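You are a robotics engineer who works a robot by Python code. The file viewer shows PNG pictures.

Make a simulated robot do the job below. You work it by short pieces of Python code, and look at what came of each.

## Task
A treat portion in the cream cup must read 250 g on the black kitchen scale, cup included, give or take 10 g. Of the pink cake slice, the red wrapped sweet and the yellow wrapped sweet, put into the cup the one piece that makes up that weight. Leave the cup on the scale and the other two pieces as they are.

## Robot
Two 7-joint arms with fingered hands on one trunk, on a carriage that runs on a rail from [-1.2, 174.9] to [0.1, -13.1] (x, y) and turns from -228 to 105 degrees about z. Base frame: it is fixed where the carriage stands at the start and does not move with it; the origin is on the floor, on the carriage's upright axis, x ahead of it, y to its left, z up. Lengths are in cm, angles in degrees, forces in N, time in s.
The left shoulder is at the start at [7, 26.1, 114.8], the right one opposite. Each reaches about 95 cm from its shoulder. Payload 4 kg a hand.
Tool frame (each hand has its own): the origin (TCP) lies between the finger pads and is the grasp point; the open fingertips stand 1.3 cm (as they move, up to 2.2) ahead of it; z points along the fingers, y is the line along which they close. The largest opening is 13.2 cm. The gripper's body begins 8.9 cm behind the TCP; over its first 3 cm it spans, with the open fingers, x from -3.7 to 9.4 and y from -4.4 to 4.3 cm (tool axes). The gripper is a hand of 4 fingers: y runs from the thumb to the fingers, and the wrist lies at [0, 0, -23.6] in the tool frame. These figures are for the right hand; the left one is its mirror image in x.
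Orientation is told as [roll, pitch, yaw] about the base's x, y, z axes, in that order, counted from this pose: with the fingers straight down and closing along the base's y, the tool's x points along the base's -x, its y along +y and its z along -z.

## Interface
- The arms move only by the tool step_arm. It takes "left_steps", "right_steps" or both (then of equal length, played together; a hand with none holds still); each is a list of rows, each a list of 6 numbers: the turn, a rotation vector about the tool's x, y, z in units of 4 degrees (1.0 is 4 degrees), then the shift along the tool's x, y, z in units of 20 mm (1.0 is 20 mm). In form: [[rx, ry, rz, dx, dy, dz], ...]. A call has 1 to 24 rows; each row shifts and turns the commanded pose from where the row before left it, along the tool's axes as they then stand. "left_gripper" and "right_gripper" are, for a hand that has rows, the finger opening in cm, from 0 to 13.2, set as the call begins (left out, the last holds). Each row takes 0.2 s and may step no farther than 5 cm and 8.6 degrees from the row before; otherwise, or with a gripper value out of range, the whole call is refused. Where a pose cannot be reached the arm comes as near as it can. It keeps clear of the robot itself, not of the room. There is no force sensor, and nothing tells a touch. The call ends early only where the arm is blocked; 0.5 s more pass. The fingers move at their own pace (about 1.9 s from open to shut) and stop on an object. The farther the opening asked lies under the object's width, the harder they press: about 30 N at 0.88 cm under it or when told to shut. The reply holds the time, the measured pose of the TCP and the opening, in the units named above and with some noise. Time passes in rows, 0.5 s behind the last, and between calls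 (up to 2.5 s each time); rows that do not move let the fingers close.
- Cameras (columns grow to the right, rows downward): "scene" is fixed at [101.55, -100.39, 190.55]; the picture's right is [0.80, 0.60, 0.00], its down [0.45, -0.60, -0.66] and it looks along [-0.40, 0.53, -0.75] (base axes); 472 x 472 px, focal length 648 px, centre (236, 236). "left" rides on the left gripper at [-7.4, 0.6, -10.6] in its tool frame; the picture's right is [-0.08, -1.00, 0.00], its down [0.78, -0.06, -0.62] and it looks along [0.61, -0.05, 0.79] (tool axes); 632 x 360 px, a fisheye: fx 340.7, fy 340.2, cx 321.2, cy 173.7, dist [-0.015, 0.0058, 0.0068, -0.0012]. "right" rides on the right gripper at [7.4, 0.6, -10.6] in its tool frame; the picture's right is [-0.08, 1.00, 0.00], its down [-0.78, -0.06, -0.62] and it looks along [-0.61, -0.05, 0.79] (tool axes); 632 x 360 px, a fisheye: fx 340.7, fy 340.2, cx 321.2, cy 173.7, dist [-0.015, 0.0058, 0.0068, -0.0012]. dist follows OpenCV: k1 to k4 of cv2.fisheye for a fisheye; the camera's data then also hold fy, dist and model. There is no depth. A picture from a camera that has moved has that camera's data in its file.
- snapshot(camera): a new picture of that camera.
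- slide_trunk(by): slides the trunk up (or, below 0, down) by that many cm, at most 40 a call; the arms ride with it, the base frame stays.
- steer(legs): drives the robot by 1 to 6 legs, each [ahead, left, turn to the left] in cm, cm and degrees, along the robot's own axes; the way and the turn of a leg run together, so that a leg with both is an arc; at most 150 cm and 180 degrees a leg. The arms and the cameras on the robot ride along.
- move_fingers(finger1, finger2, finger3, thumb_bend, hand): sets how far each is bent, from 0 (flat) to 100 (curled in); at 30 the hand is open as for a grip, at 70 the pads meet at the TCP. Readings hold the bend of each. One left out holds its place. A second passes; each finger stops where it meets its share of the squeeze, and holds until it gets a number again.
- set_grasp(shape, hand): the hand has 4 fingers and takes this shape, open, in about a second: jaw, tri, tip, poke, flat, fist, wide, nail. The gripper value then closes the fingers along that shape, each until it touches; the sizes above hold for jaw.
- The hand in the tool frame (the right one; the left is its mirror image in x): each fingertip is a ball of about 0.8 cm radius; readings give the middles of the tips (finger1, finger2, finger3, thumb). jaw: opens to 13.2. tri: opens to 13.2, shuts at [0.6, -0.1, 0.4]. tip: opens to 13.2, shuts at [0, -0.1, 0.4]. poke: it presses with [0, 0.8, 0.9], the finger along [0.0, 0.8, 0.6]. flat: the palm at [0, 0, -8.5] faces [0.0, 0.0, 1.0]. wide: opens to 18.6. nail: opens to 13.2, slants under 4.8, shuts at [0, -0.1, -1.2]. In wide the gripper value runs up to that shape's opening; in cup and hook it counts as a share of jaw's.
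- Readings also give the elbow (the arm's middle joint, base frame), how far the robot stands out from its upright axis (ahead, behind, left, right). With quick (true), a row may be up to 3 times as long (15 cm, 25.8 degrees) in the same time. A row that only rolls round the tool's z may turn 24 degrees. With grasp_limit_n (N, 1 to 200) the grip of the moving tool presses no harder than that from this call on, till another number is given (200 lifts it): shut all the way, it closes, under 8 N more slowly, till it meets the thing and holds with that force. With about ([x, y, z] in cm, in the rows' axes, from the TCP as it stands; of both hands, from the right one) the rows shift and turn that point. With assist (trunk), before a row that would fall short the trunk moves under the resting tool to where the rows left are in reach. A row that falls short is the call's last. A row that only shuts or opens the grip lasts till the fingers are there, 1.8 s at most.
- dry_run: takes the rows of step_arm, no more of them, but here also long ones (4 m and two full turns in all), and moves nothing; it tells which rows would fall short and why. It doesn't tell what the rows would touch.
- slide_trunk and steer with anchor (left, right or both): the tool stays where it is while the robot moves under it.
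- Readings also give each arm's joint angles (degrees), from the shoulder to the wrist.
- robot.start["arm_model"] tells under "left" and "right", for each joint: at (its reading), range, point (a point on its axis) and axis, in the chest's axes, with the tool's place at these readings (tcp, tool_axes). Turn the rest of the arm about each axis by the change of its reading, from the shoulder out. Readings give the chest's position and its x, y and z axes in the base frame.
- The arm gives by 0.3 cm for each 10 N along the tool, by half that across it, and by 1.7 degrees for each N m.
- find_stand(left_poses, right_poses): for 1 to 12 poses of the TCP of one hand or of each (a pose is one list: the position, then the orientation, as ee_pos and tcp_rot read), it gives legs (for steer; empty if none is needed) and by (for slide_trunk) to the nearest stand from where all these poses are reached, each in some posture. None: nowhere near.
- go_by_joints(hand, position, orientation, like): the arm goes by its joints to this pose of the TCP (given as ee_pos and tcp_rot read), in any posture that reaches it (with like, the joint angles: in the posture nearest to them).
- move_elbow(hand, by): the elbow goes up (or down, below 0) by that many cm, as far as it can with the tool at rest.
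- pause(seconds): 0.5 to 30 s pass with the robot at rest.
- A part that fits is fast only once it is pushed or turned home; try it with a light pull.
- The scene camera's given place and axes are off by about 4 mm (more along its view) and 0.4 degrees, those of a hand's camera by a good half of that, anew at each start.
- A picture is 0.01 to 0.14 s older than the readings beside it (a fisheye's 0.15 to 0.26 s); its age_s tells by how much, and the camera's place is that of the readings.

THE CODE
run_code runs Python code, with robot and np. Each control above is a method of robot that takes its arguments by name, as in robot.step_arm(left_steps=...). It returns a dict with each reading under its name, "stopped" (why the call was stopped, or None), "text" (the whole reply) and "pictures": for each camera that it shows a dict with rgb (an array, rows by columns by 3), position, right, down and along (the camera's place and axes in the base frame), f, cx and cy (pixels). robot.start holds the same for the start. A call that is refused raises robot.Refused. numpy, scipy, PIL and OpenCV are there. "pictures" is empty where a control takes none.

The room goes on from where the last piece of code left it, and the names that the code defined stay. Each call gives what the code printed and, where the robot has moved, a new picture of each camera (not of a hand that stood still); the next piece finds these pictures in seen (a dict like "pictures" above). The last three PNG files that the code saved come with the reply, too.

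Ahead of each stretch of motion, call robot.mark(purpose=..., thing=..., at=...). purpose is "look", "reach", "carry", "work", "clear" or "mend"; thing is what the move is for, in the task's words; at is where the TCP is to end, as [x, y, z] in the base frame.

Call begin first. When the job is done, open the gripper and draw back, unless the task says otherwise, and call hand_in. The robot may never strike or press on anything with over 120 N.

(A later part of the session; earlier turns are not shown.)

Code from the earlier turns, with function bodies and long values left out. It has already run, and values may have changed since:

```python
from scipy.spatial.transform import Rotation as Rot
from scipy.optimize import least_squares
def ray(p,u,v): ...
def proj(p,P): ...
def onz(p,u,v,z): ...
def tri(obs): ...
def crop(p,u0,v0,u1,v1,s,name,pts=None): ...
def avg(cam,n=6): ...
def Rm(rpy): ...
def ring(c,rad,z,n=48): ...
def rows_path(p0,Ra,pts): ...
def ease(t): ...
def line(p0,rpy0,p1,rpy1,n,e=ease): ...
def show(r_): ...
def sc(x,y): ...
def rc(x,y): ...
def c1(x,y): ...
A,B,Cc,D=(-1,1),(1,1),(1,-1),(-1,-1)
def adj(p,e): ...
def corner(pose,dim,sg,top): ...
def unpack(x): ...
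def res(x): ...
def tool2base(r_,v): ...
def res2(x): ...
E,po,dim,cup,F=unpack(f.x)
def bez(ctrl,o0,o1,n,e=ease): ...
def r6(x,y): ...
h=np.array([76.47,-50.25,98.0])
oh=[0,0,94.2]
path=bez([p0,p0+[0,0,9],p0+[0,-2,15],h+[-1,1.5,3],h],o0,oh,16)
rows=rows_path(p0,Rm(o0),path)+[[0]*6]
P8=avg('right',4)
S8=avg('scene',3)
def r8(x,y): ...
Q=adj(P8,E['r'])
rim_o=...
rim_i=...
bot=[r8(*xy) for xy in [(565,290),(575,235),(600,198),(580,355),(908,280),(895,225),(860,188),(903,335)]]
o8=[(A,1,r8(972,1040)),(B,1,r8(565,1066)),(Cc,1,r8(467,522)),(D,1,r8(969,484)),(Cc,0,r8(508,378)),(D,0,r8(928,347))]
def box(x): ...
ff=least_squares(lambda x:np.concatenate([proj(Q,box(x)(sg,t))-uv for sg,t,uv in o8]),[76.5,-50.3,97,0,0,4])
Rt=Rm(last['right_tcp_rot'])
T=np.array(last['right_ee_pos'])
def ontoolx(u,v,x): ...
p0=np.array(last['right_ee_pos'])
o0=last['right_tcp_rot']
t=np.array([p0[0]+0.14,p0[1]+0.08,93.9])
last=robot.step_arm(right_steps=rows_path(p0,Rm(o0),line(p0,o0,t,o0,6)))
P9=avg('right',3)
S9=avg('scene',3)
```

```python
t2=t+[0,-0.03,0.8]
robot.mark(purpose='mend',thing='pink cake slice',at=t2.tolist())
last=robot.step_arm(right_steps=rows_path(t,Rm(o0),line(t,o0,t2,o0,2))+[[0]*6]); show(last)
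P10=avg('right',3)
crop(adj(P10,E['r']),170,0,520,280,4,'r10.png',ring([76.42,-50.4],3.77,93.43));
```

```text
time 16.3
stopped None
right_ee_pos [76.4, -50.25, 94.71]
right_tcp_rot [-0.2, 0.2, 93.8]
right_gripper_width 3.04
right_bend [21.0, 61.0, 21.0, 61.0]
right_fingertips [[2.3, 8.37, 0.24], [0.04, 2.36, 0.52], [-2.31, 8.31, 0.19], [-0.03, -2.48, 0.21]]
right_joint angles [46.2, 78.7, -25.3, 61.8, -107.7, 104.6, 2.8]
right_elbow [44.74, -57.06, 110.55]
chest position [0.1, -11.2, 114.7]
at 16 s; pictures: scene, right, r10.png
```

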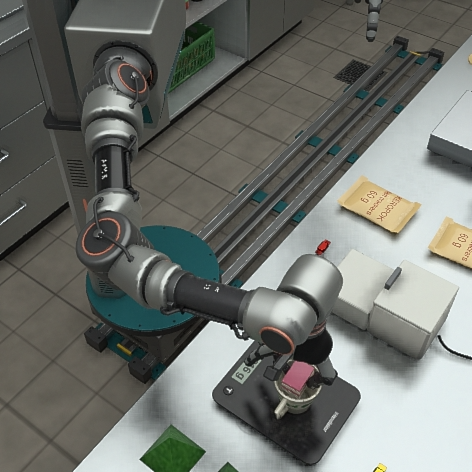

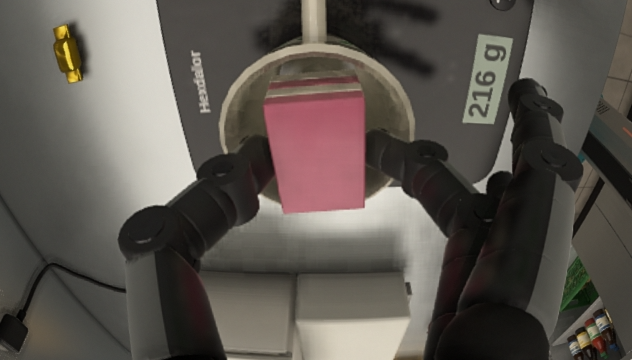

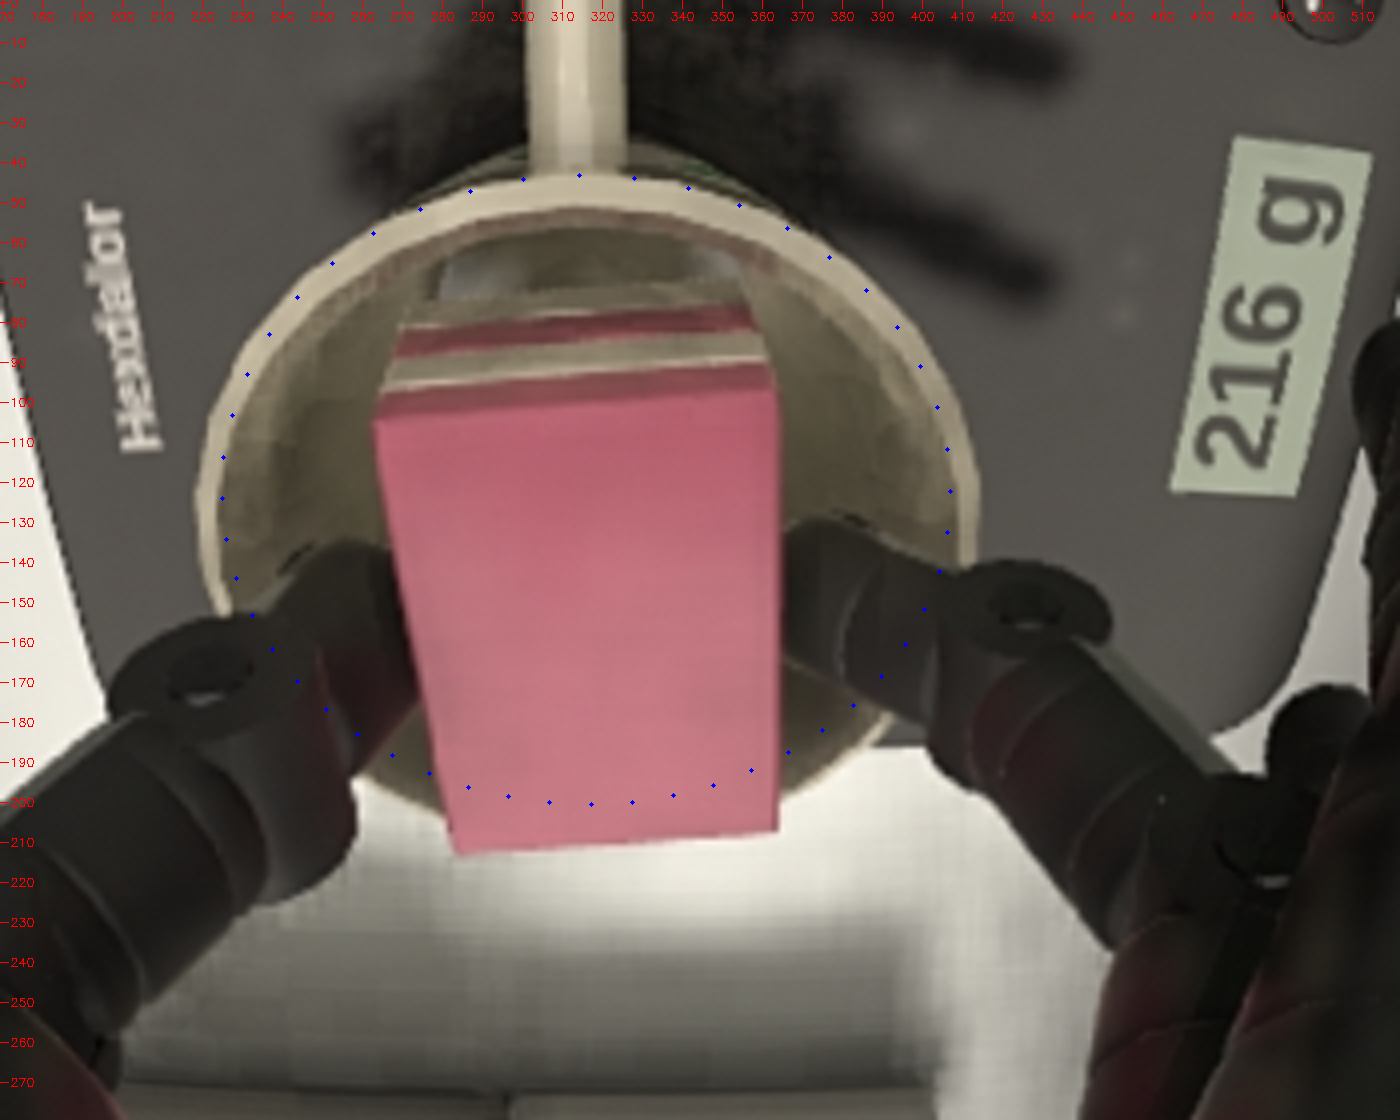

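```python
robot.mark(purpose='clear',thing='pink cake slice',at=(t2+[0,0,0.3]).tolist())
last=robot.step_arm(right_steps=[[0,0,0,0,0,-0.05]]*3+[[0]*6]*2,right_gripper=3.7); show(last)
P11=avg('right',3); S11=avg('scene',3)
crop(adj(P11,E['r']),170,0,520,280,4,'r11.png');
crop(S11,205,290,385,472,6,'s11.png');
```

```text
time 18.4
stopped None
right_ee_pos [76.44, -50.13, 94.99]
right_tcp_rot [-0.2, 0.2, 93.8]
right_gripper_width 3.61
right_bend [9.0, 59.0, 9.0, 59.0]
right_fingertips [[2.37, 9.53, -0.51], [0.06, 2.56, 0.65], [-2.28, 9.49, -0.53], [0.05, -2.76, 0.4]]
right_joint angles [46.8, 78.6, -25.3, 61.7, -108.1, 105.1, 2.7]
right_elbow [44.71, -57.24, 110.49]
chest position [0.11, -11.21, 114.7]
at 18 s; pictures: scene, right, r11.png, s11.png
```

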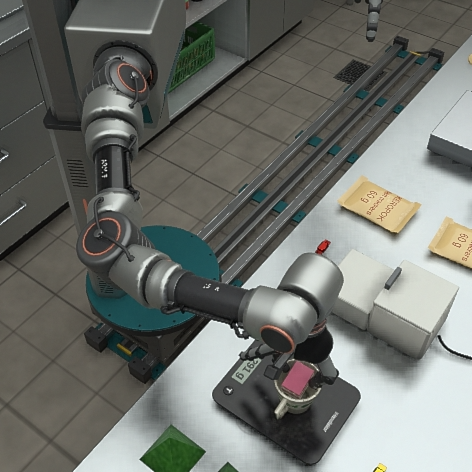

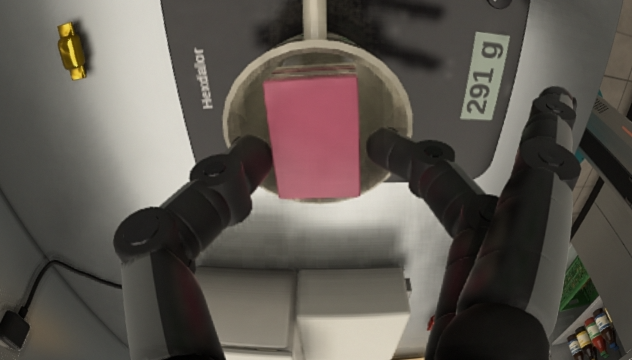

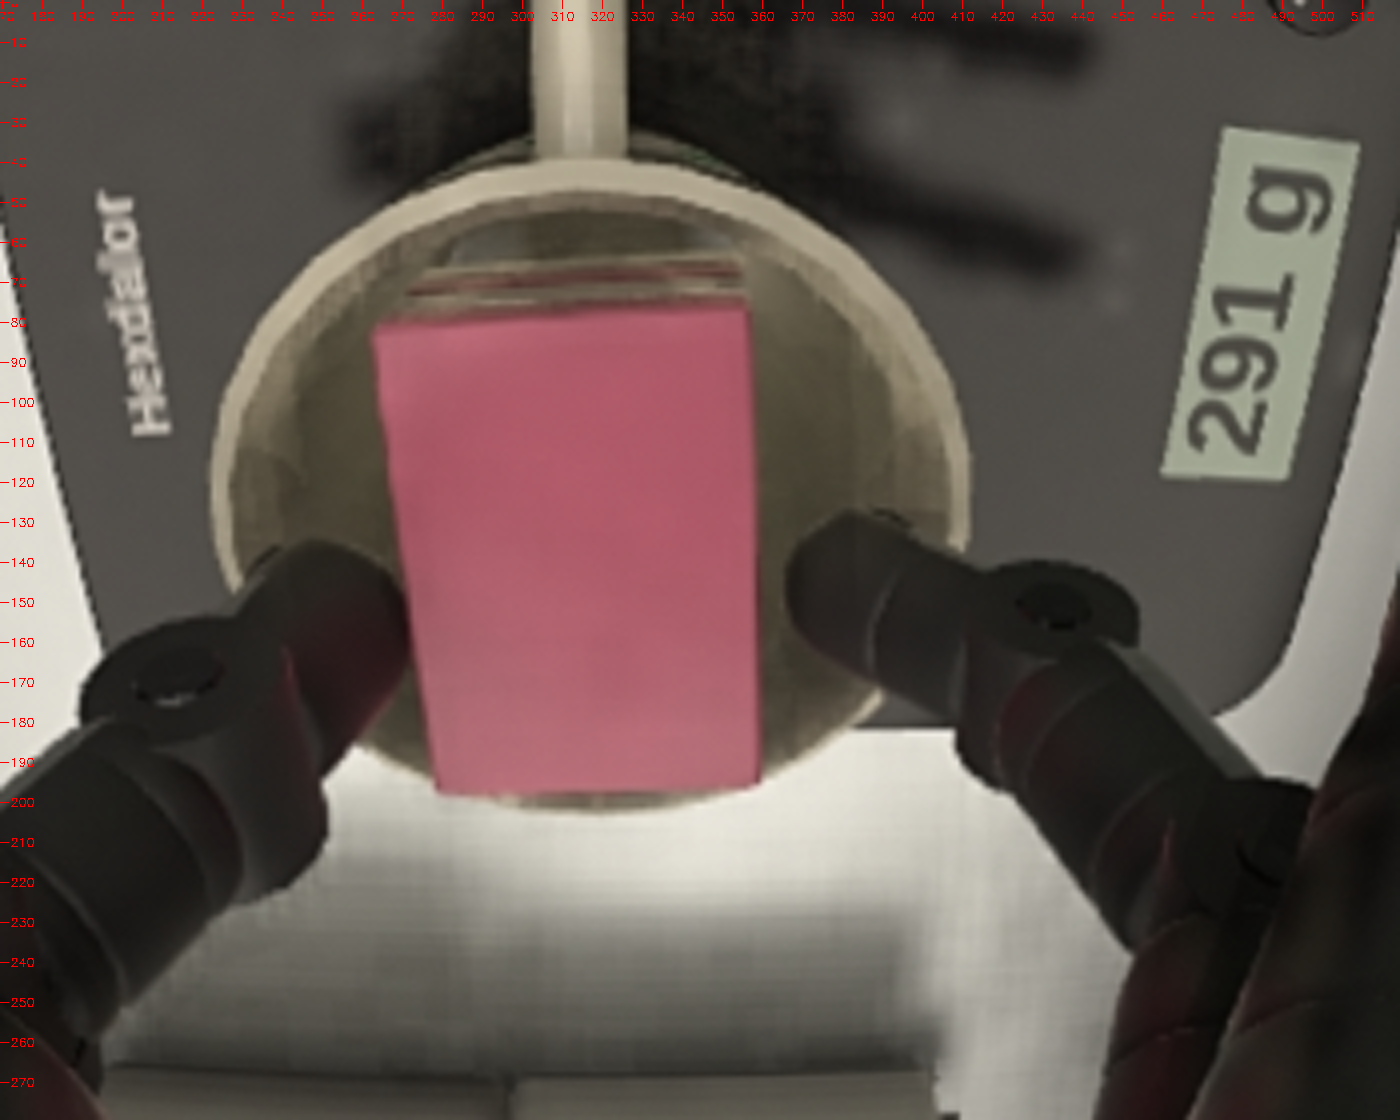

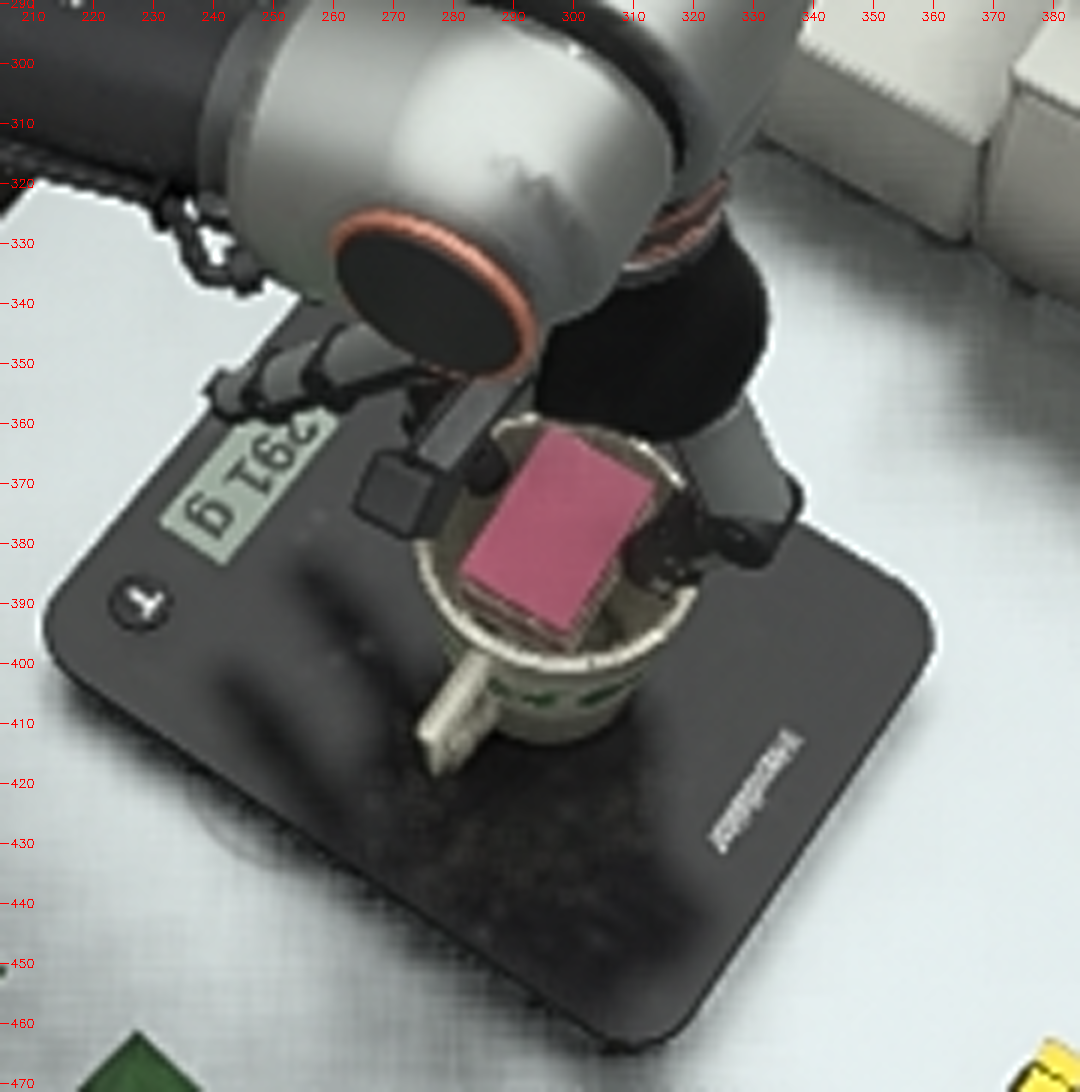

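```python
def r4(x,y): return (170+x/4-.5,y/4-.5)
def s6(x,y): return (205+x/6-.5,290+y/6-.5)
def fitcake(P,ob,x0=[76.4,-50.4,93,0,0,4]):
    ff=least_squares(lambda x:np.concatenate([proj(q,box(x)(sg,t))-uv for q,sg,t,uv in ob]),x0)
    return ff
def report(ff,cc):
    print('cake',ff.x,'res',np.abs(ff.fun).max())
    for nm,sg in zip('ABCD',(A,B,Cc,D)):
        print(nm,[ (np.round(box(ff.x)(sg,t)[2],2),np.round(np.hypot(*(box(ff.x)(sg,t)[:2]-cc)),2)) for t in (0,1)])
def fitrim(Q,L,z=93.43):
    ff=least_squares(lambda x:[np.hypot(*(onz(Q,u,v,x[2])[:2]-x[:2]))-4.04 for u,v in L],[76.5,-50.3,z]); return ff.x,np.abs(ff.fun).max()
Q=adj(P11,E['r'])
rim=[r4(*xy) for xy in [(211,480),(232,365),(300,265),(430,187),(590,157),(740,183),(880,270),(950,380),(971,480),(965,545),(226,600),(600,813),(400,768),(820,757)]]
c11,e=fitrim(Q,rim); print('rim',c11,e)
ff=fitcake(None,[(Q,A,1,r4(761,784)),(Q,B,1,r4(438,793)),(Q,Cc,1,r4(373,335)),(Q,D,1,r4(749,308)),(Q,Cc,0,r4(422,270)),(Q,D,0,r4(742,256))]); report(ff,c11[:2])
print('thumb',tool2base(last,last['right_fingertips'][3]),'finger',tool2base(last,last['right_fingertips'][1]))
Q=adj(P9,E['r'])
rim=[r4(*xy) for xy in [(191,510),(212,395),(285,288),(420,208),(585,178),(745,205),(890,295),(965,410),(985,500),(980,560),(207,615),(390,800),(850,765)]]
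c9,e=fitrim(Q,rim); print('rim at contact',c9,e)
ff9=fitcake(None,[(Q,A,1,r4(779,833)),(Q,B,1,r4(453,857)),(Q,Cc,1,r4(374,425)),(Q,D,1,r4(779,392)),(Q,Cc,0,r4(410,305)),(Q,D,0,r4(744,280))]); report(ff9,c9[:2])
```

```text
rim [ 76.58 -50.33  93.44] 0.08086888215932841
cake [ 76.59 -50.45  93.4    8.46   2.22   3.59] res 1.63156299699682
A [(np.float64(92.48), np.float64(3.06)), (np.float64(95.18), np.float64(2.67))]
B [(np.float64(92.35), np.float64(3.01)), (np.float64(95.05), np.float64(2.74))]
C [(np.float64(91.62), np.float64(2.87)), (np.float64(94.32), np.float64(3.26))]
D [(np.float64(91.74), np.float64(2.95)), (np.float64(94.45), np.float64(3.23))]
thumb [ 79.2 -50.   94.6] finger [ 73.89 -50.36  94.33]
rim at contact [ 76.55 -50.28  93.13] 0.05601510122757292
cake [ 76.45 -50.27  93.3    0.25  -1.26   3.42] res 0.9033096587278351
A [(np.float64(91.91), np.float64(3.05)), (np.float64(94.64), np.float64(3.07))]
B [(np.float64(91.98), np.float64(2.97)), (np.float64(94.71), np.float64(2.93))]
C [(np.float64(91.96), np.float64(2.94)), (np.float64(94.69), np.float64(2.91))]
D [(np.float64(91.88), np.float64(3.02)), (np.float64(94.62), np.float64(3.06))]
at 18 s; pictures: none, as the robot has not moved
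```

```python
p0=np.array(last['right_ee_pos']);o0=last['right_tcp_rot']
t3=p0+[0.15,0,3.0]
robot.mark(purpose='clear',thing='pink cake slice',at=t3.tolist())
last=robot.step_arm(right_steps=rows_path(p0,Rm(o0),line(p0,o0,t3,o0,6))+[[0]*6]*2,right_gripper=5.5); show(last)
P12=avg('right',3); S12=avg('scene',3)
crop(adj(P12,E['r']),170,0,520,280,4,'r12.png');
crop(S12,205,290,385,472,6,'s12.png');
```

```text
time 20.2
stopped None
right_ee_pos [76.55, -50.3, 97.97]
right_tcp_rot [-0.2, 0.2, 93.8]
right_gripper_width 5.53
right_bend [1.0, 53.0, 1.0, 53.0]
right_fingertips [[2.37, 10.33, -1.23], [0.07, 3.64, 0.53], [-2.34, 10.31, -1.18], [0.04, -3.79, 0.36]]
right_joint angles [53.1, 77.3, -25.3, 60.5, -112.0, 110.0, 1.3]
right_elbow [45.31, -56.52, 111.67]
chest position [0.12, -11.21, 114.7]
at 20 s; pictures: scene, right, r12.png, s12.png
```

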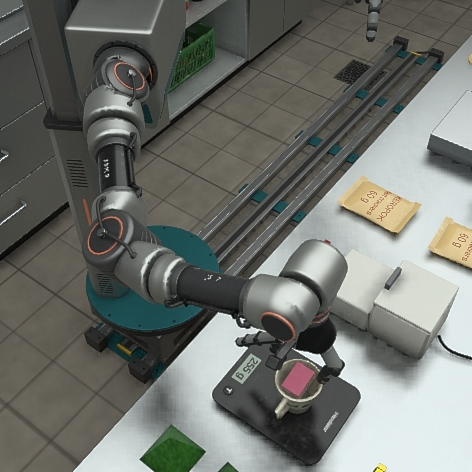

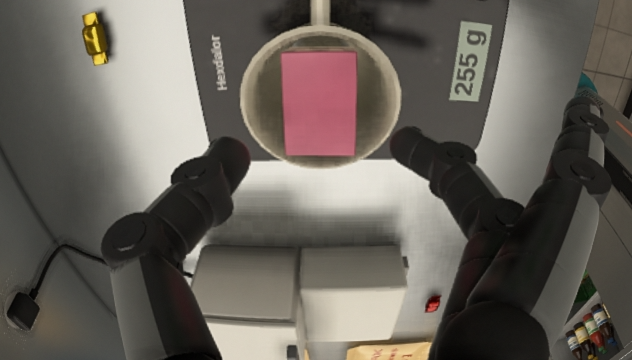

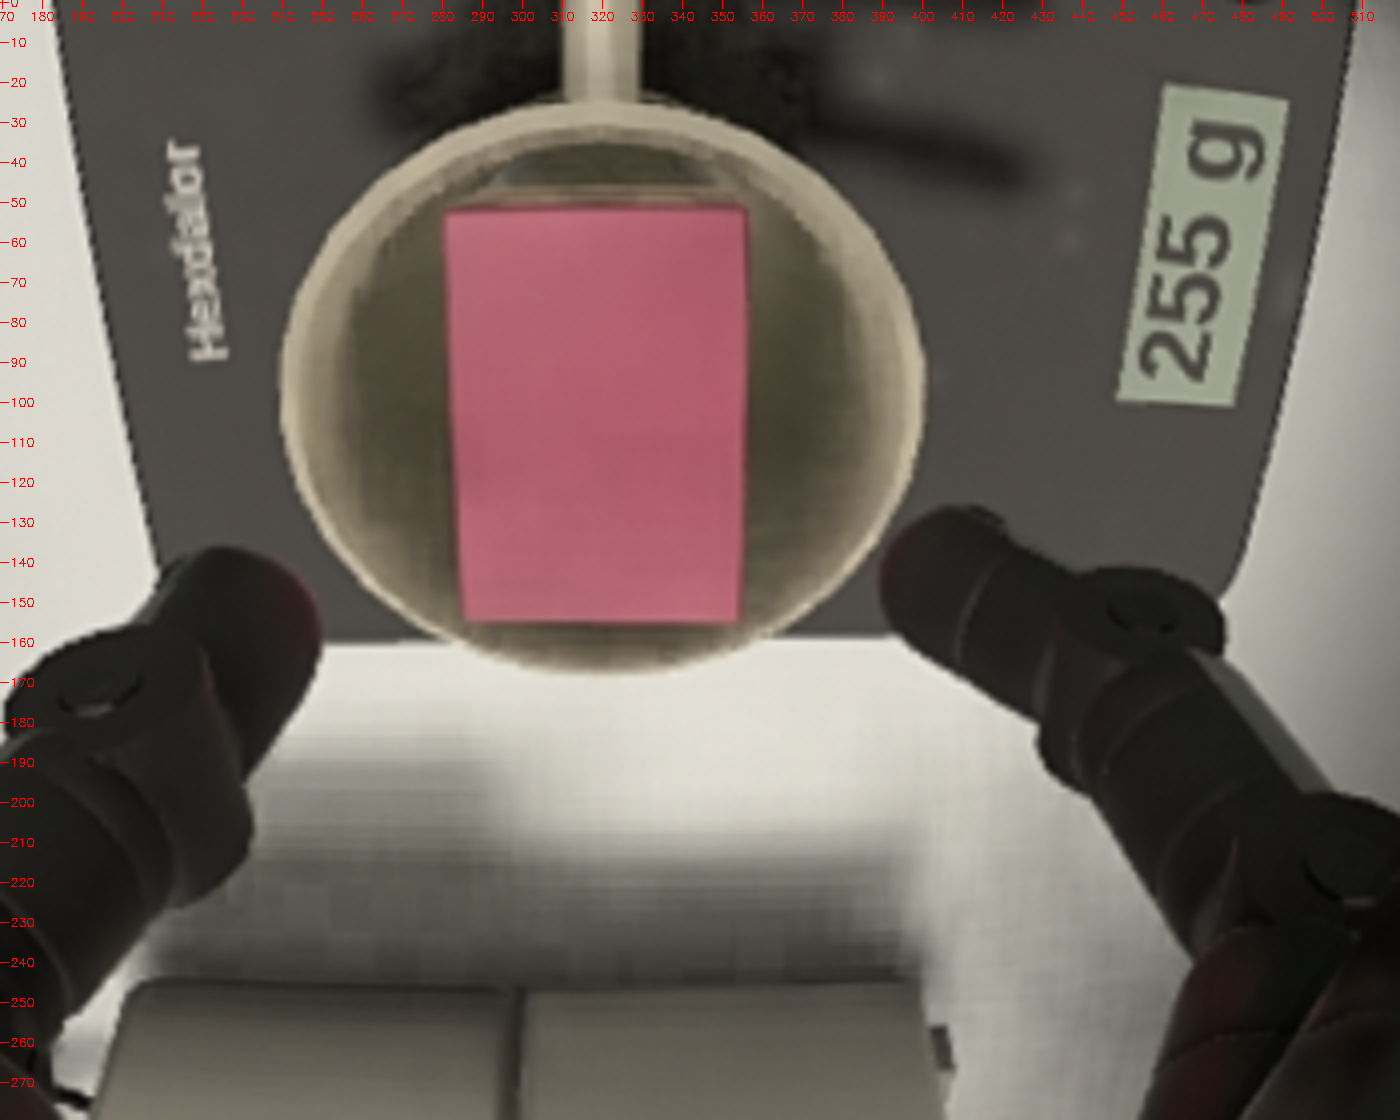

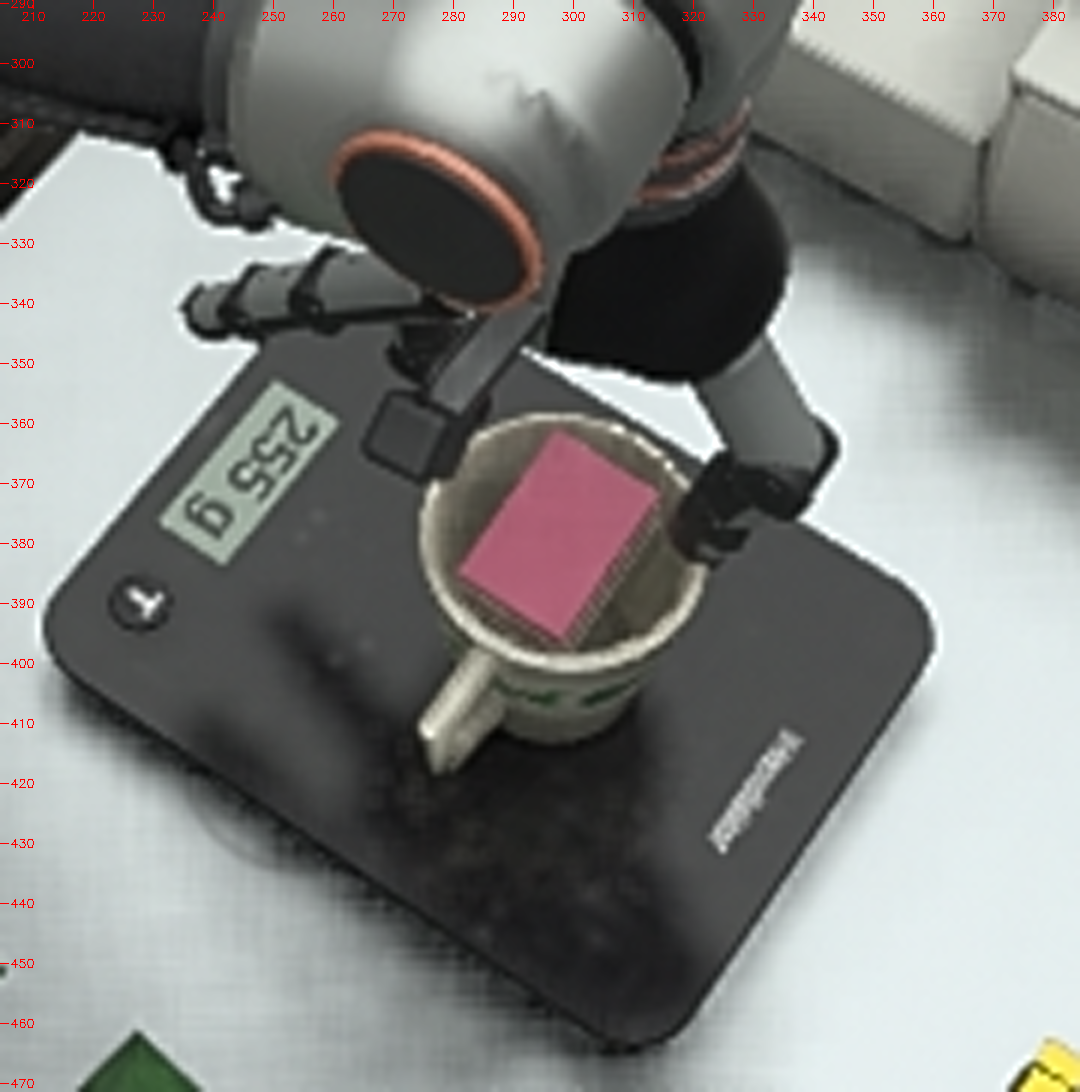

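```python
Q=adj(P12,E['r']); Qs=adj(S12,E['s'])
rim=[r4(*xy) for xy in [(279,395),(300,295),(365,200),(470,128),(600,98),(730,122),(840,195),(908,295),(925,390),(905,480),(305,505),(380,600),(600,676),(480,655),(730,652),(830,590)]]
c12,e=fitrim(Q,rim); print('rim',c12,e)
ff=fitcake(None,[(Q,A,1,r4(738,623)),(Q,B,1,r4(464,622)),(Q,Cc,1,r4(443,211)),(Q,D,1,r4(749,208)),(Q,Cc,0,r4(478,188)),(Q,D,0,r4(735,186))]); report(ff,c12[:2])
crop(Q,230,10,410,180,7,'r12b.png',[box(ff.x)(sg,t) for sg in (A,B,Cc,D) for t in (0,1)])
crop(Qs,265,350,335,425,13,'s12b.png',[box(ff.x)(sg,t) for sg in (A,B,Cc,D) for t in (0,1)]+ring(c12[:2],4.04,c12[2]));
```

```text
rim [ 76.62 -50.24  93.28] 0.05077061307785158
cake [ 76.6  -50.52  93.21  11.38   2.42   0.57] res 0.38438881497700095
A [(np.float64(92.44), np.float64(2.97)), (np.float64(95.12), np.float64(2.48))]
B [(np.float64(92.3), np.float64(2.91)), (np.float64(94.97), np.float64(2.55))]
C [(np.float64(91.31), np.float64(2.91)), (np.float64(93.99), np.float64(3.43))]
D [(np.float64(91.45), np.float64(3.02)), (np.float64(94.13), np.float64(3.42))]
at 20 s; pictures: r12b.png, s12b.png
```

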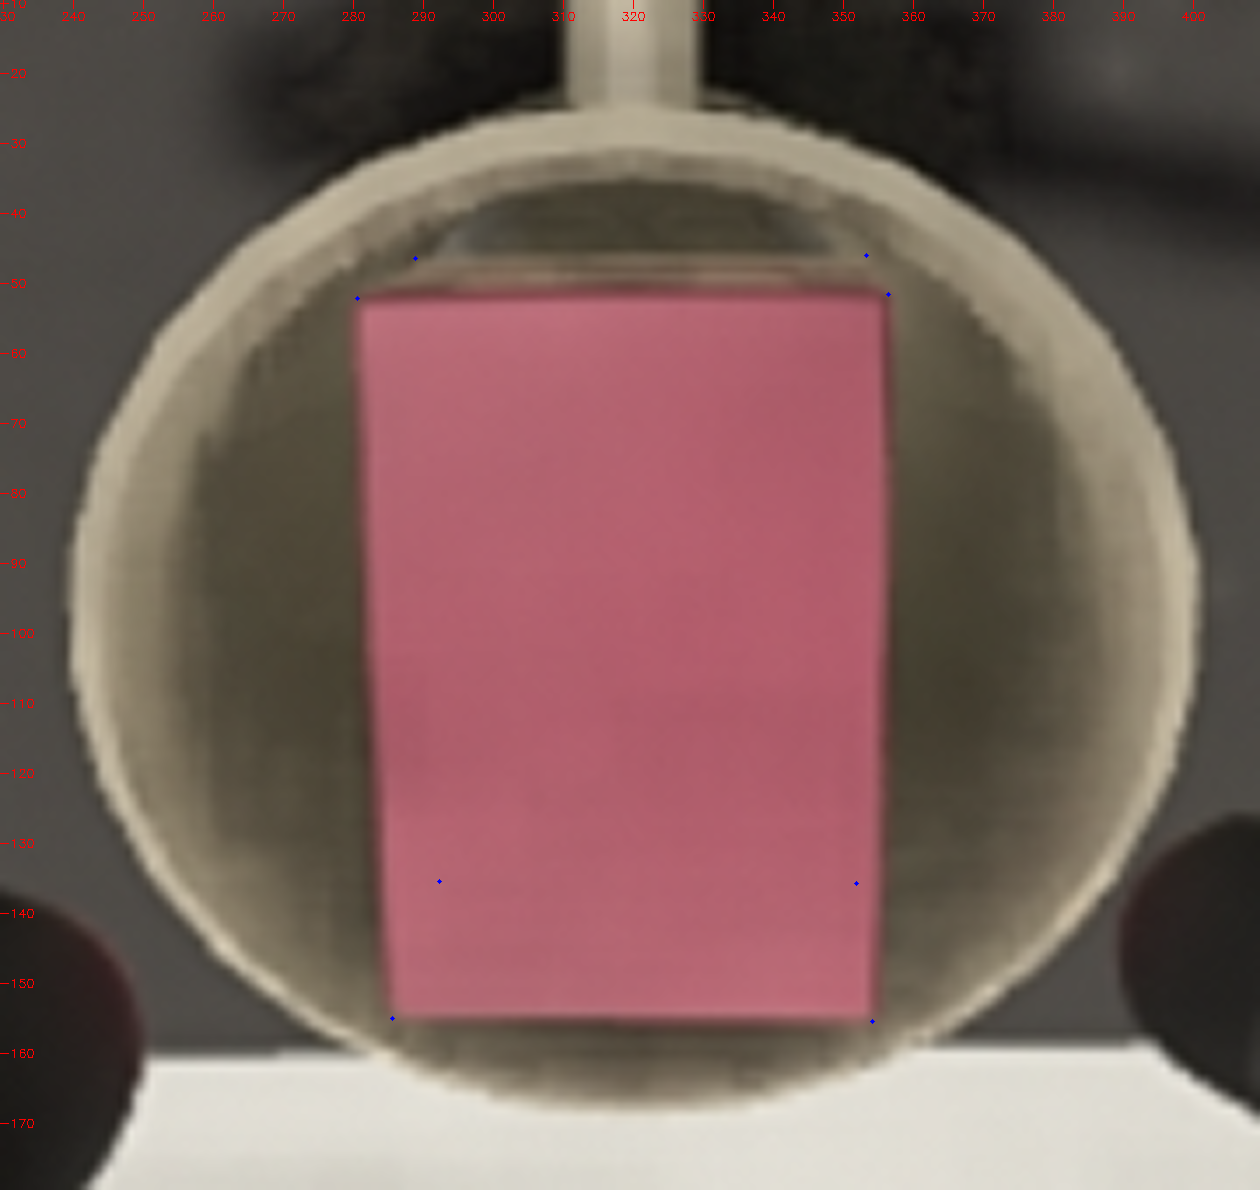

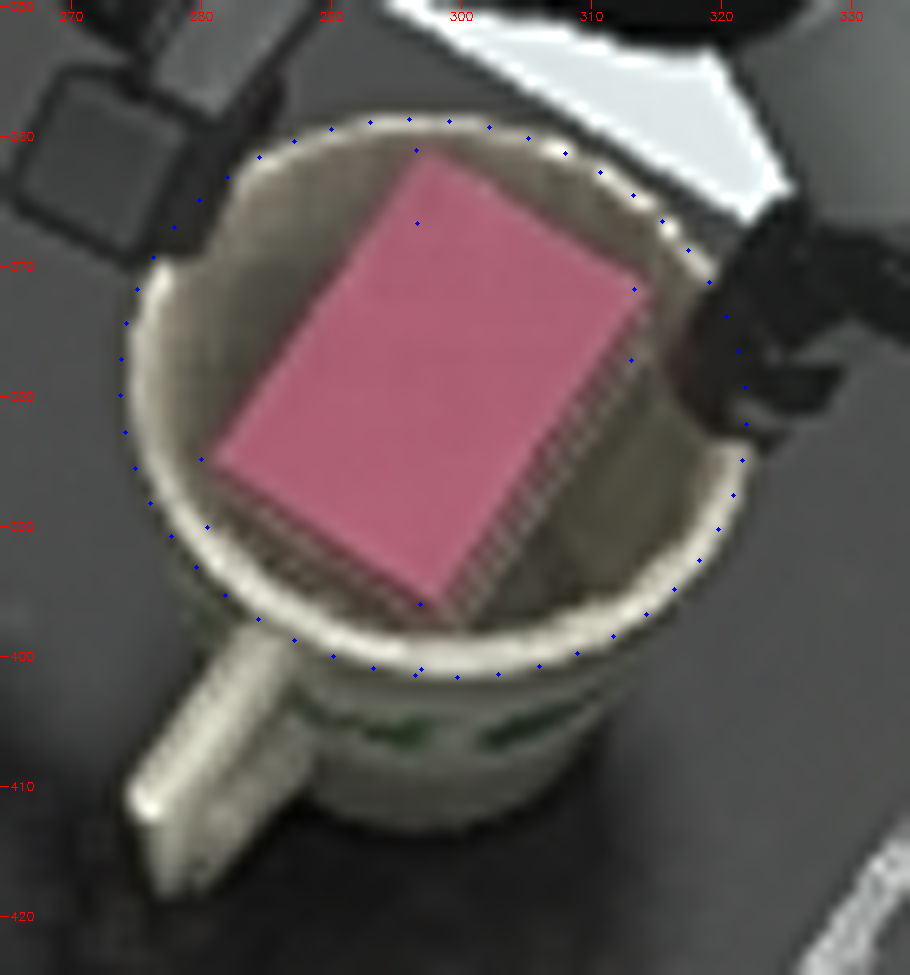

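```python
ck=ff.x.copy(); Rck=Rot.from_euler('xyz',ck[3:],degrees=True).as_matrix()
Rx=lambda a:Rot.from_euler('x',a,degrees=True).as_matrix()
pin_t=np.array([0.03,-0.1,0.45]); pin_c=np.array([0,1.7,0.76])
def slerp(Ra,Rb,t): return Ra@Rot.from_rotvec(Rot.from_matrix(Ra.T@Rb).as_rotvec()*t).as_matrix()
def bezR(ctrl,Ra,Rb,n,e=ease,er=None,pt=pin_t):
    # ctrl: path of the pinch point
    ctrl=[np.array(c,float) for c in ctrl]; out=[]
    for i in range(1,n+1):
        t=e(i/n); c=ctrl
        while len(c)>1: c=[a+(b-a)*t for a,b in zip(c,c[1:])]
        R=slerp(Ra,Rb,er(i/n) if er else t); out.append((c[0]-R@pt,R))
    return out
p0=np.array(last['right_ee_pos']);Ra=Rm(last['right_tcp_rot'])
pin=ck[:3]+Rck@pin_c; print('pinch',pin)
for tilt in [-35,-45,-55]:
    Rrel=Rx(tilt-ck[3])@Rm([0,0,90])
    Rg=Rck@Rrel; Rf=Rx(90)@Rrel
    pf=np.array([76.62,-50.24,0])+Rx(90)@pin_c
    pts=[(pin-Rg@pin_t,Rg),(pin+[0,0,4]-Rg@pin_t,Rg),(np.r_[pf[:2],99.5]-Rf@pin_t,Rf),(np.r_[pf[:2],94.1]-Rf@pin_t,Rf)]
    print(tilt,robot.dry_run(right_steps=rows_path(p0,Ra,pts))['text'])
```

```text
pinch [ 76.63 -49.01  94.29]
-35 every row is in reach
right fingertips at the last pose, as now bent (base frame): [[66.3, -53.6, 93.8], [73.0, -50.8, 94.1], [66.3, -50.3, 96.9], [80.4, -50.8, 94.2]]
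-45 every row is in reach
right fingertips at the last pose, as now bent (base frame): [[66.3, -53.6, 94.3], [73.0, -50.8, 94.1], [66.3, -49.8, 96.8], [80.4, -50.8, 94.2]]
-55 every row is in reach
right fingertips at the last pose, as now bent (base frame): [[66.3, -53.6, 94.7], [73.0, -50.8, 94.1], [66.3, -49.4, 96.6], [80.4, -50.8, 94.2]]
at 20 s; pictures: scene
```

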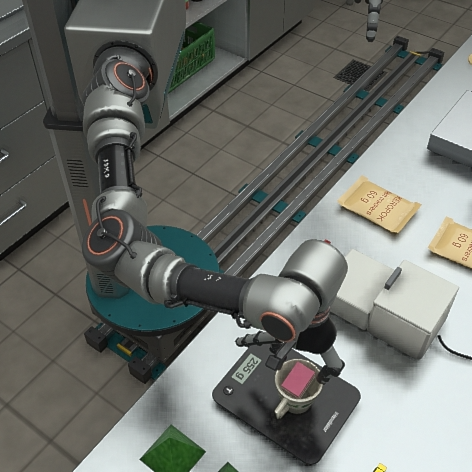

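```python
Rrel=Rx(-45-ck[3])@Rm([0,0,90]); Rg=Rck@Rrel; Rf=Rx(90)@Rrel
q0=p0+Ra@pin_t
path=bezR([q0,pin+[0,0,3.3],pin+[0,0,3],pin],Ra,Rg,12,er=lambda u:ease(min(1,u/0.8)))
rows=rows_path(p0,Ra,path)+[[0]*6]
print(np.abs(rows).max(0))
robot.mark(purpose='mend',thing='pink cake slice',at=path[-1][0].tolist())
last=robot.step_arm(right_steps=rows,right_gripper=4.4); show(last)
print('aim',path[-1][0],'tips',tool2base(last,last['right_fingertips'][1]),tool2base(last,last['right_fingertips'][3]))
P13=avg('right',3); S13=avg('scene',3)
crop(adj(P13,E['r']),170,40,520,320,4,'r13.png',[box(ck)(sg,t) for sg in (A,B,Cc,D) for t in (0,1)]+ring(c12[:2],4.04,c12[2]));
crop(S13,205,290,385,472,6,'s13.png');
```

```text
[0.15 1.73 0.08 0.22 0.01 0.22]
time 23.2
stopped None
right_ee_pos [76.59, -48.43, 94.95]
right_tcp_rot [3.4, 44.8, 93.2]
right_gripper_width 4.41
right_bend [2.0, 56.0, 2.0, 57.0]
right_fingertips [[2.28, 10.15, -1.05], [0.03, 3.0, 0.57], [-2.23, 10.07, -1.18], [0.06, -3.2, 0.37]]
right_joint angles [88.6, 69.3, -86.6, 71.5, -131.0, 114.9, 21.0]
right_elbow [50.19, -51.48, 114.51]
chest position [0.05, -11.05, 114.88]
aim [ 76.54 -48.67  94.59] tips [ 73.58 -48.9   94.69] [ 79.78 -48.69  94.6 ]
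at 23 s; pictures: scene, right, r13.png, s13.png
```

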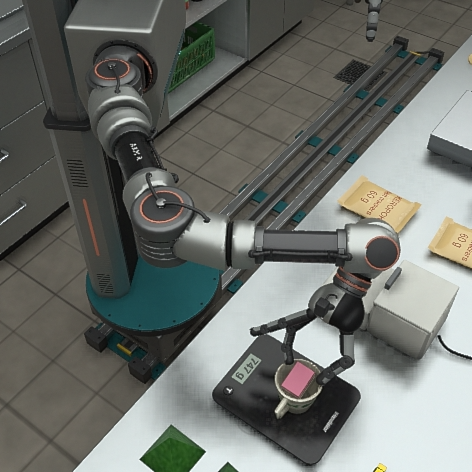

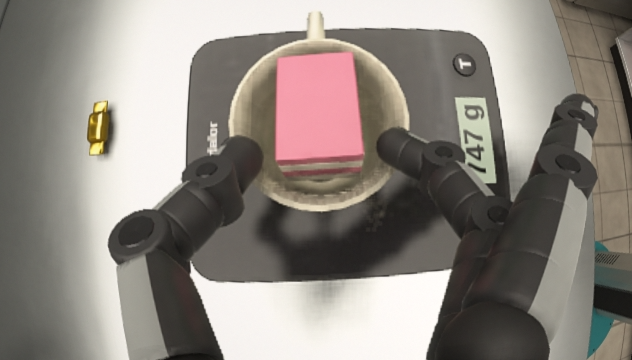

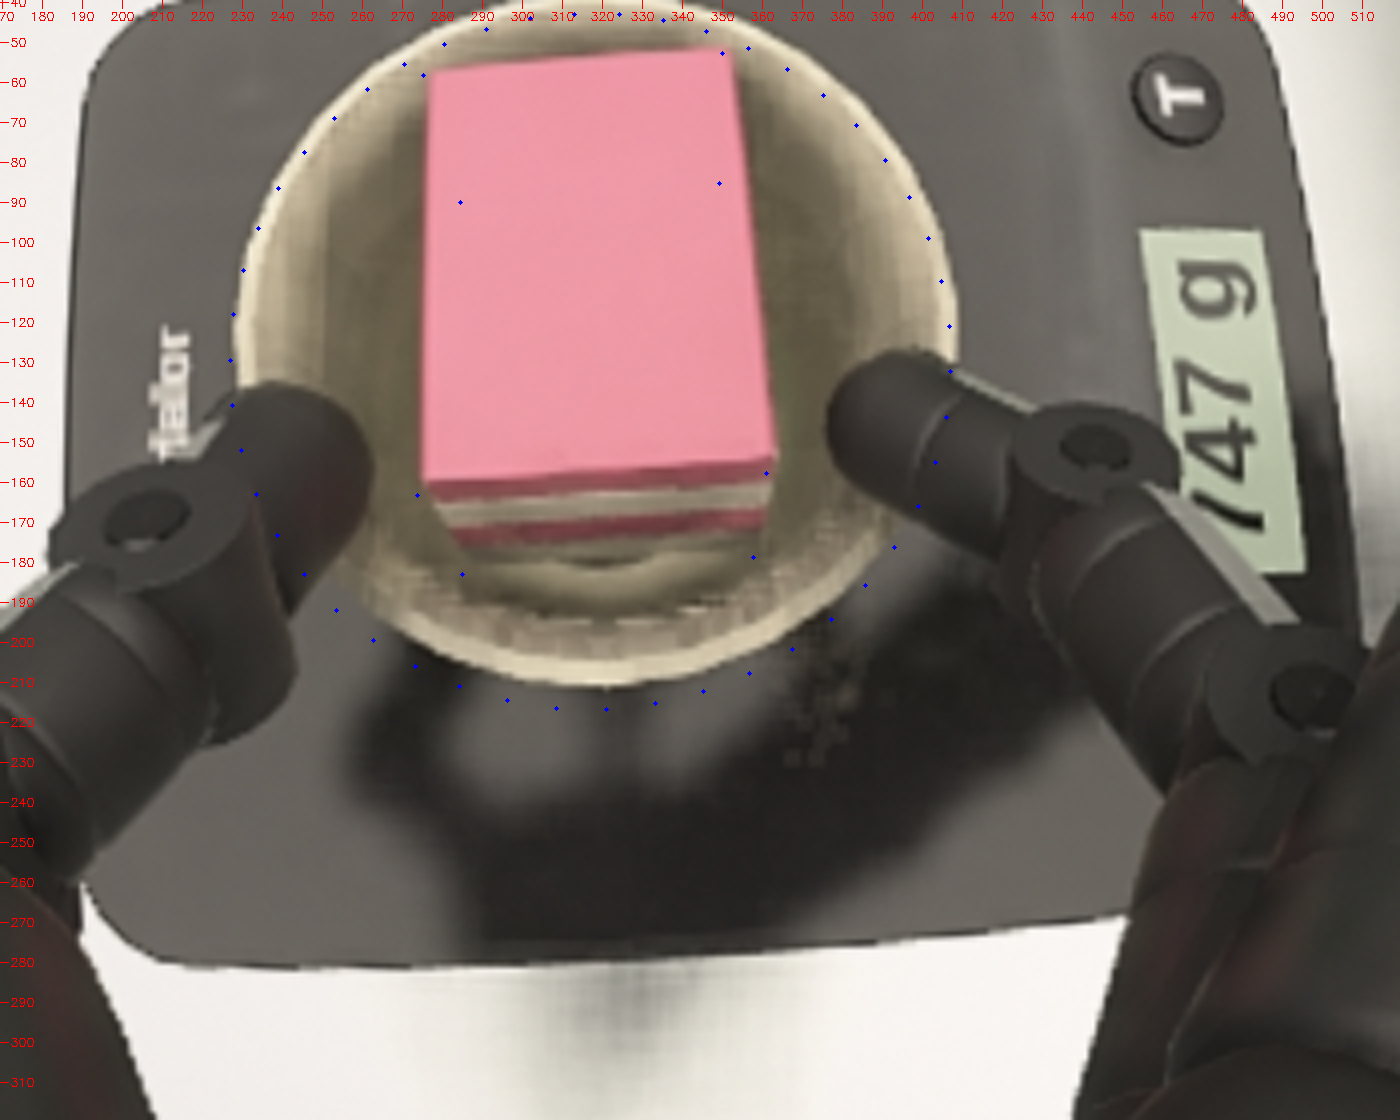

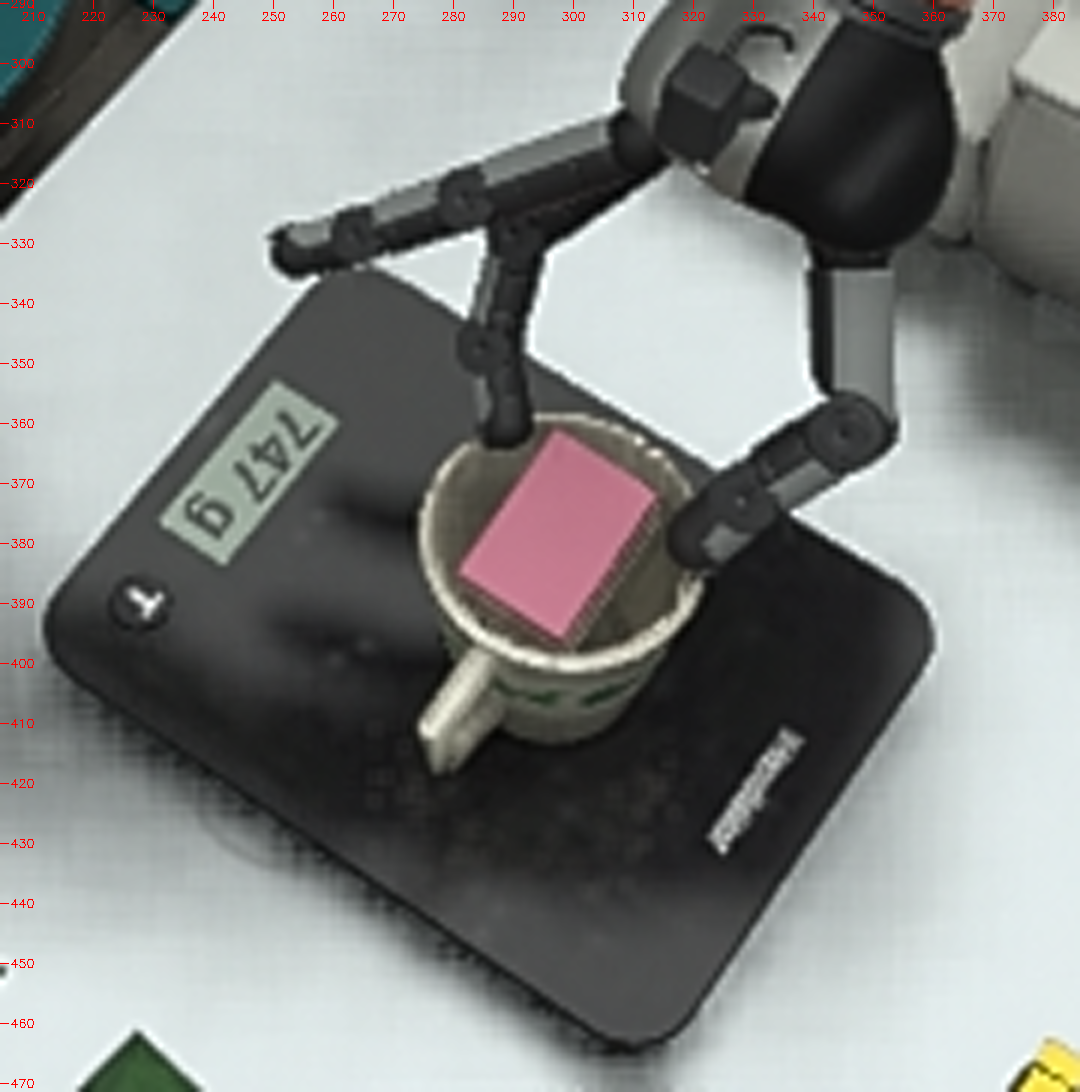

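```python
def r13(x,y): return (170+x/4-.5,40+y/4-.5)
Q=adj(P13,E['r'])
a=crop(Q,215,30,420,220,6,'r13b.png')
ob13=[(Q,A,1,r13(776,454)),(Q,B,1,r13(421,482)),(Q,Cc,1,r13(429,73)),(Q,D,1,r13(731,46)),(Q,A,0,r13(757,545)),(Q,B,0,r13(470,566))]
f13=fitcake(None,ob13)
rim=[r13(*xy) for xy in [(233,335),(255,220),(320,108),(430,25),(770,18),(870,90),(935,195),(959,310),(605,687),(480,668),(390,625),(740,655),(840,590)]]
c13,e=fitrim(Q,rim); print('rim',c13,e); report(f13,c13[:2])
Rc=Rot.from_euler('xyz',f13.x[3:],degrees=True).as_matrix()
for i in (1,3):
    X=tool2base(last,last['right_fingertips'][i]); print('tip',X,'in cake frame',Rc.T@(X-f13.x[:3]),'vs rim: r',np.hypot(*(X[:2]-c13[:2])),'dz',X[2]-c13[2])
print('half dims',dim[:3]/2)
```

```text
rim [ 76.51 -50.51  93.58] 0.05913480011186589
cake [ 76.53 -50.64  93.18  12.61   2.6    0.81] res 1.1174609077411333
A [(np.float64(92.46), np.float64(3.1)), (np.float64(95.13), np.float64(2.54))]
B [(np.float64(92.31), np.float64(3.08)), (np.float64(94.98), np.float64(2.67))]
C [(np.float64(91.23), np.float64(2.76)), (np.float64(93.89), np.float64(3.33))]
D [(np.float64(91.38), np.float64(2.84)), (np.float64(94.04), np.float64(3.27))]
tip [ 73.58 -48.9   94.69] in cake frame [-2.99  2.04  0.96] vs rim: r 3.345638980632639 dz 1.1121139868259604
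tip [ 79.78 -48.69  94.6 ] in cake frame [3.21 2.2  1.11] vs rim: r 3.7449505077145457 dz 1.0140085505993
half dims [1.66 2.49 1.37]
at 23 s; pictures: r13b.png
```

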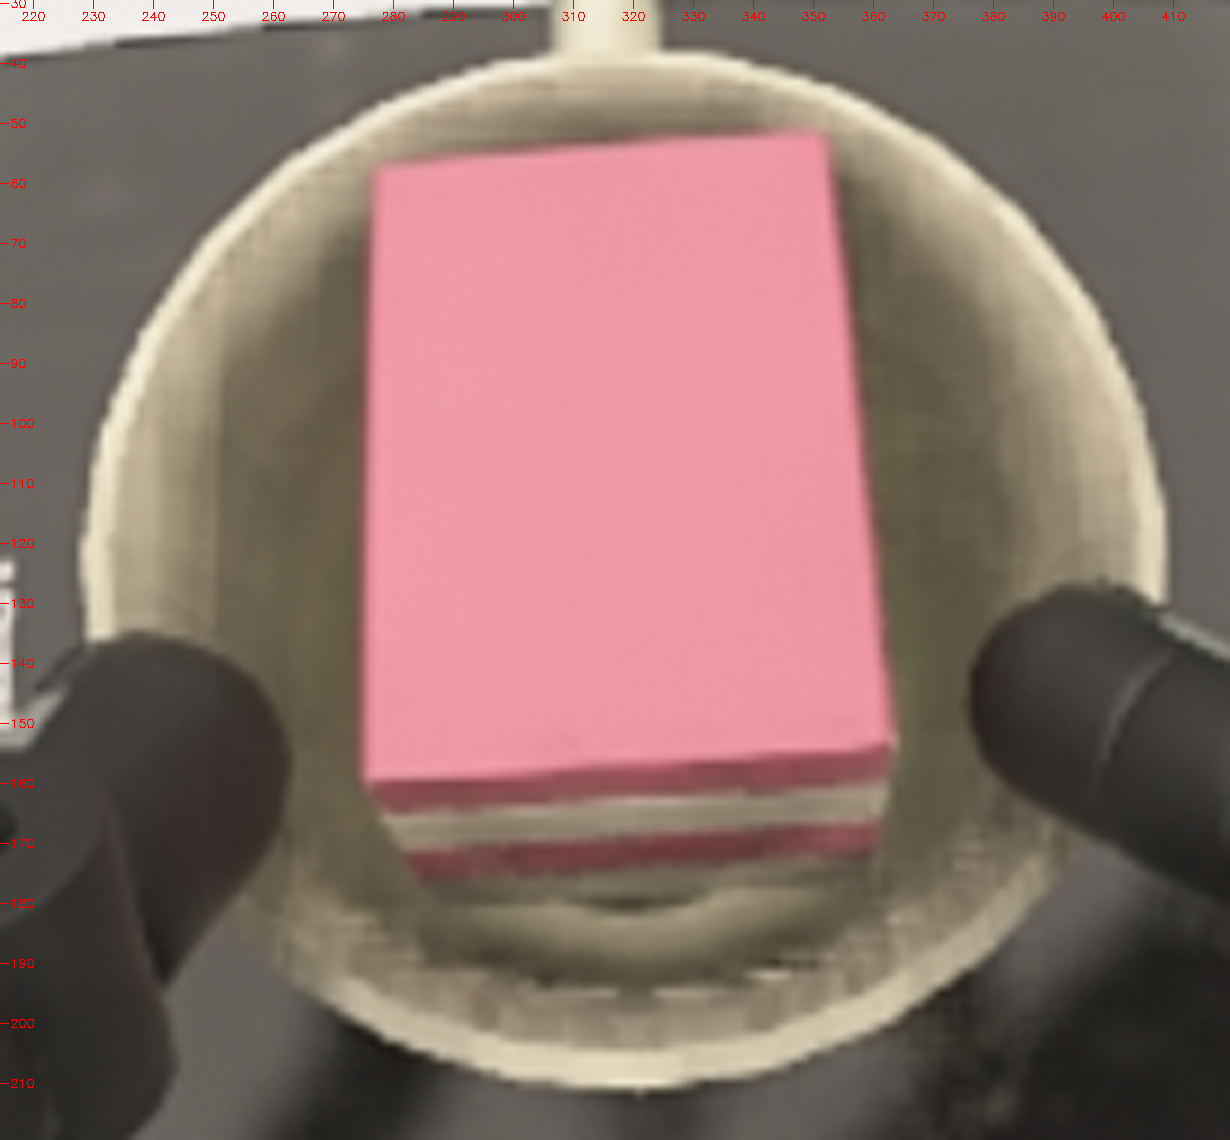

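```python
pc=path[-1][0].copy()
pa=pc+[0,-0.05,0.45]; pb=pc+[0,-0.15,-0.03]
robot.mark(purpose='mend',thing='pink cake slice',at=pb.tolist())
last=robot.step_arm(right_steps=rows_path(pc,Rg,[(pa,Rg)])); print(last['right_ee_pos'])
last=robot.step_arm(right_steps=rows_path(pa,Rg,[(pa+[0,-0.1,0],Rg),((pa+pb)/2+[0,-0.05,0],Rg),(pb,Rg),(pb,Rg),(pb,Rg)]),right_gripper=3.7); show(last)
print('aim',pb,'tips',tool2base(last,last['right_fingertips'][1]),tool2base(last,last['right_fingertips'][3]))
P14=avg('right',3)
crop(adj(P14,E['r']),170,40,520,320,4,'r14.png',[box(f13.x)(sg,t) for sg in (A,B,Cc,D) for t in (0,1)]+ring(c13[:2],4.04,c13[2]));
```

```text
[76.54, -48.58, 95.1]
time 25.4
stopped None
right_ee_pos [76.52, -48.59, 95.11]
right_tcp_rot [2.4, 44.8, 92.2]
right_gripper_width 3.64
right_bend [0.0, 59.0, 0.0, 59.0]
right_fingertips [[2.28, 10.27, -1.24], [-0.02, 2.62, 0.58], [-2.26, 10.31, -1.12], [0.02, -2.85, 0.32]]
right_joint angles [88.7, 69.8, -86.4, 72.1, -131.3, 114.8, 21.5]
right_elbow [50.31, -51.48, 114.49]
chest position [0.02, -11.06, 114.88]
aim [ 76.54 -48.82  94.56] tips [ 73.89 -49.01  94.76] [ 79.36 -48.8   94.81]
at 25 s; pictures: scene, right, r14.png
```

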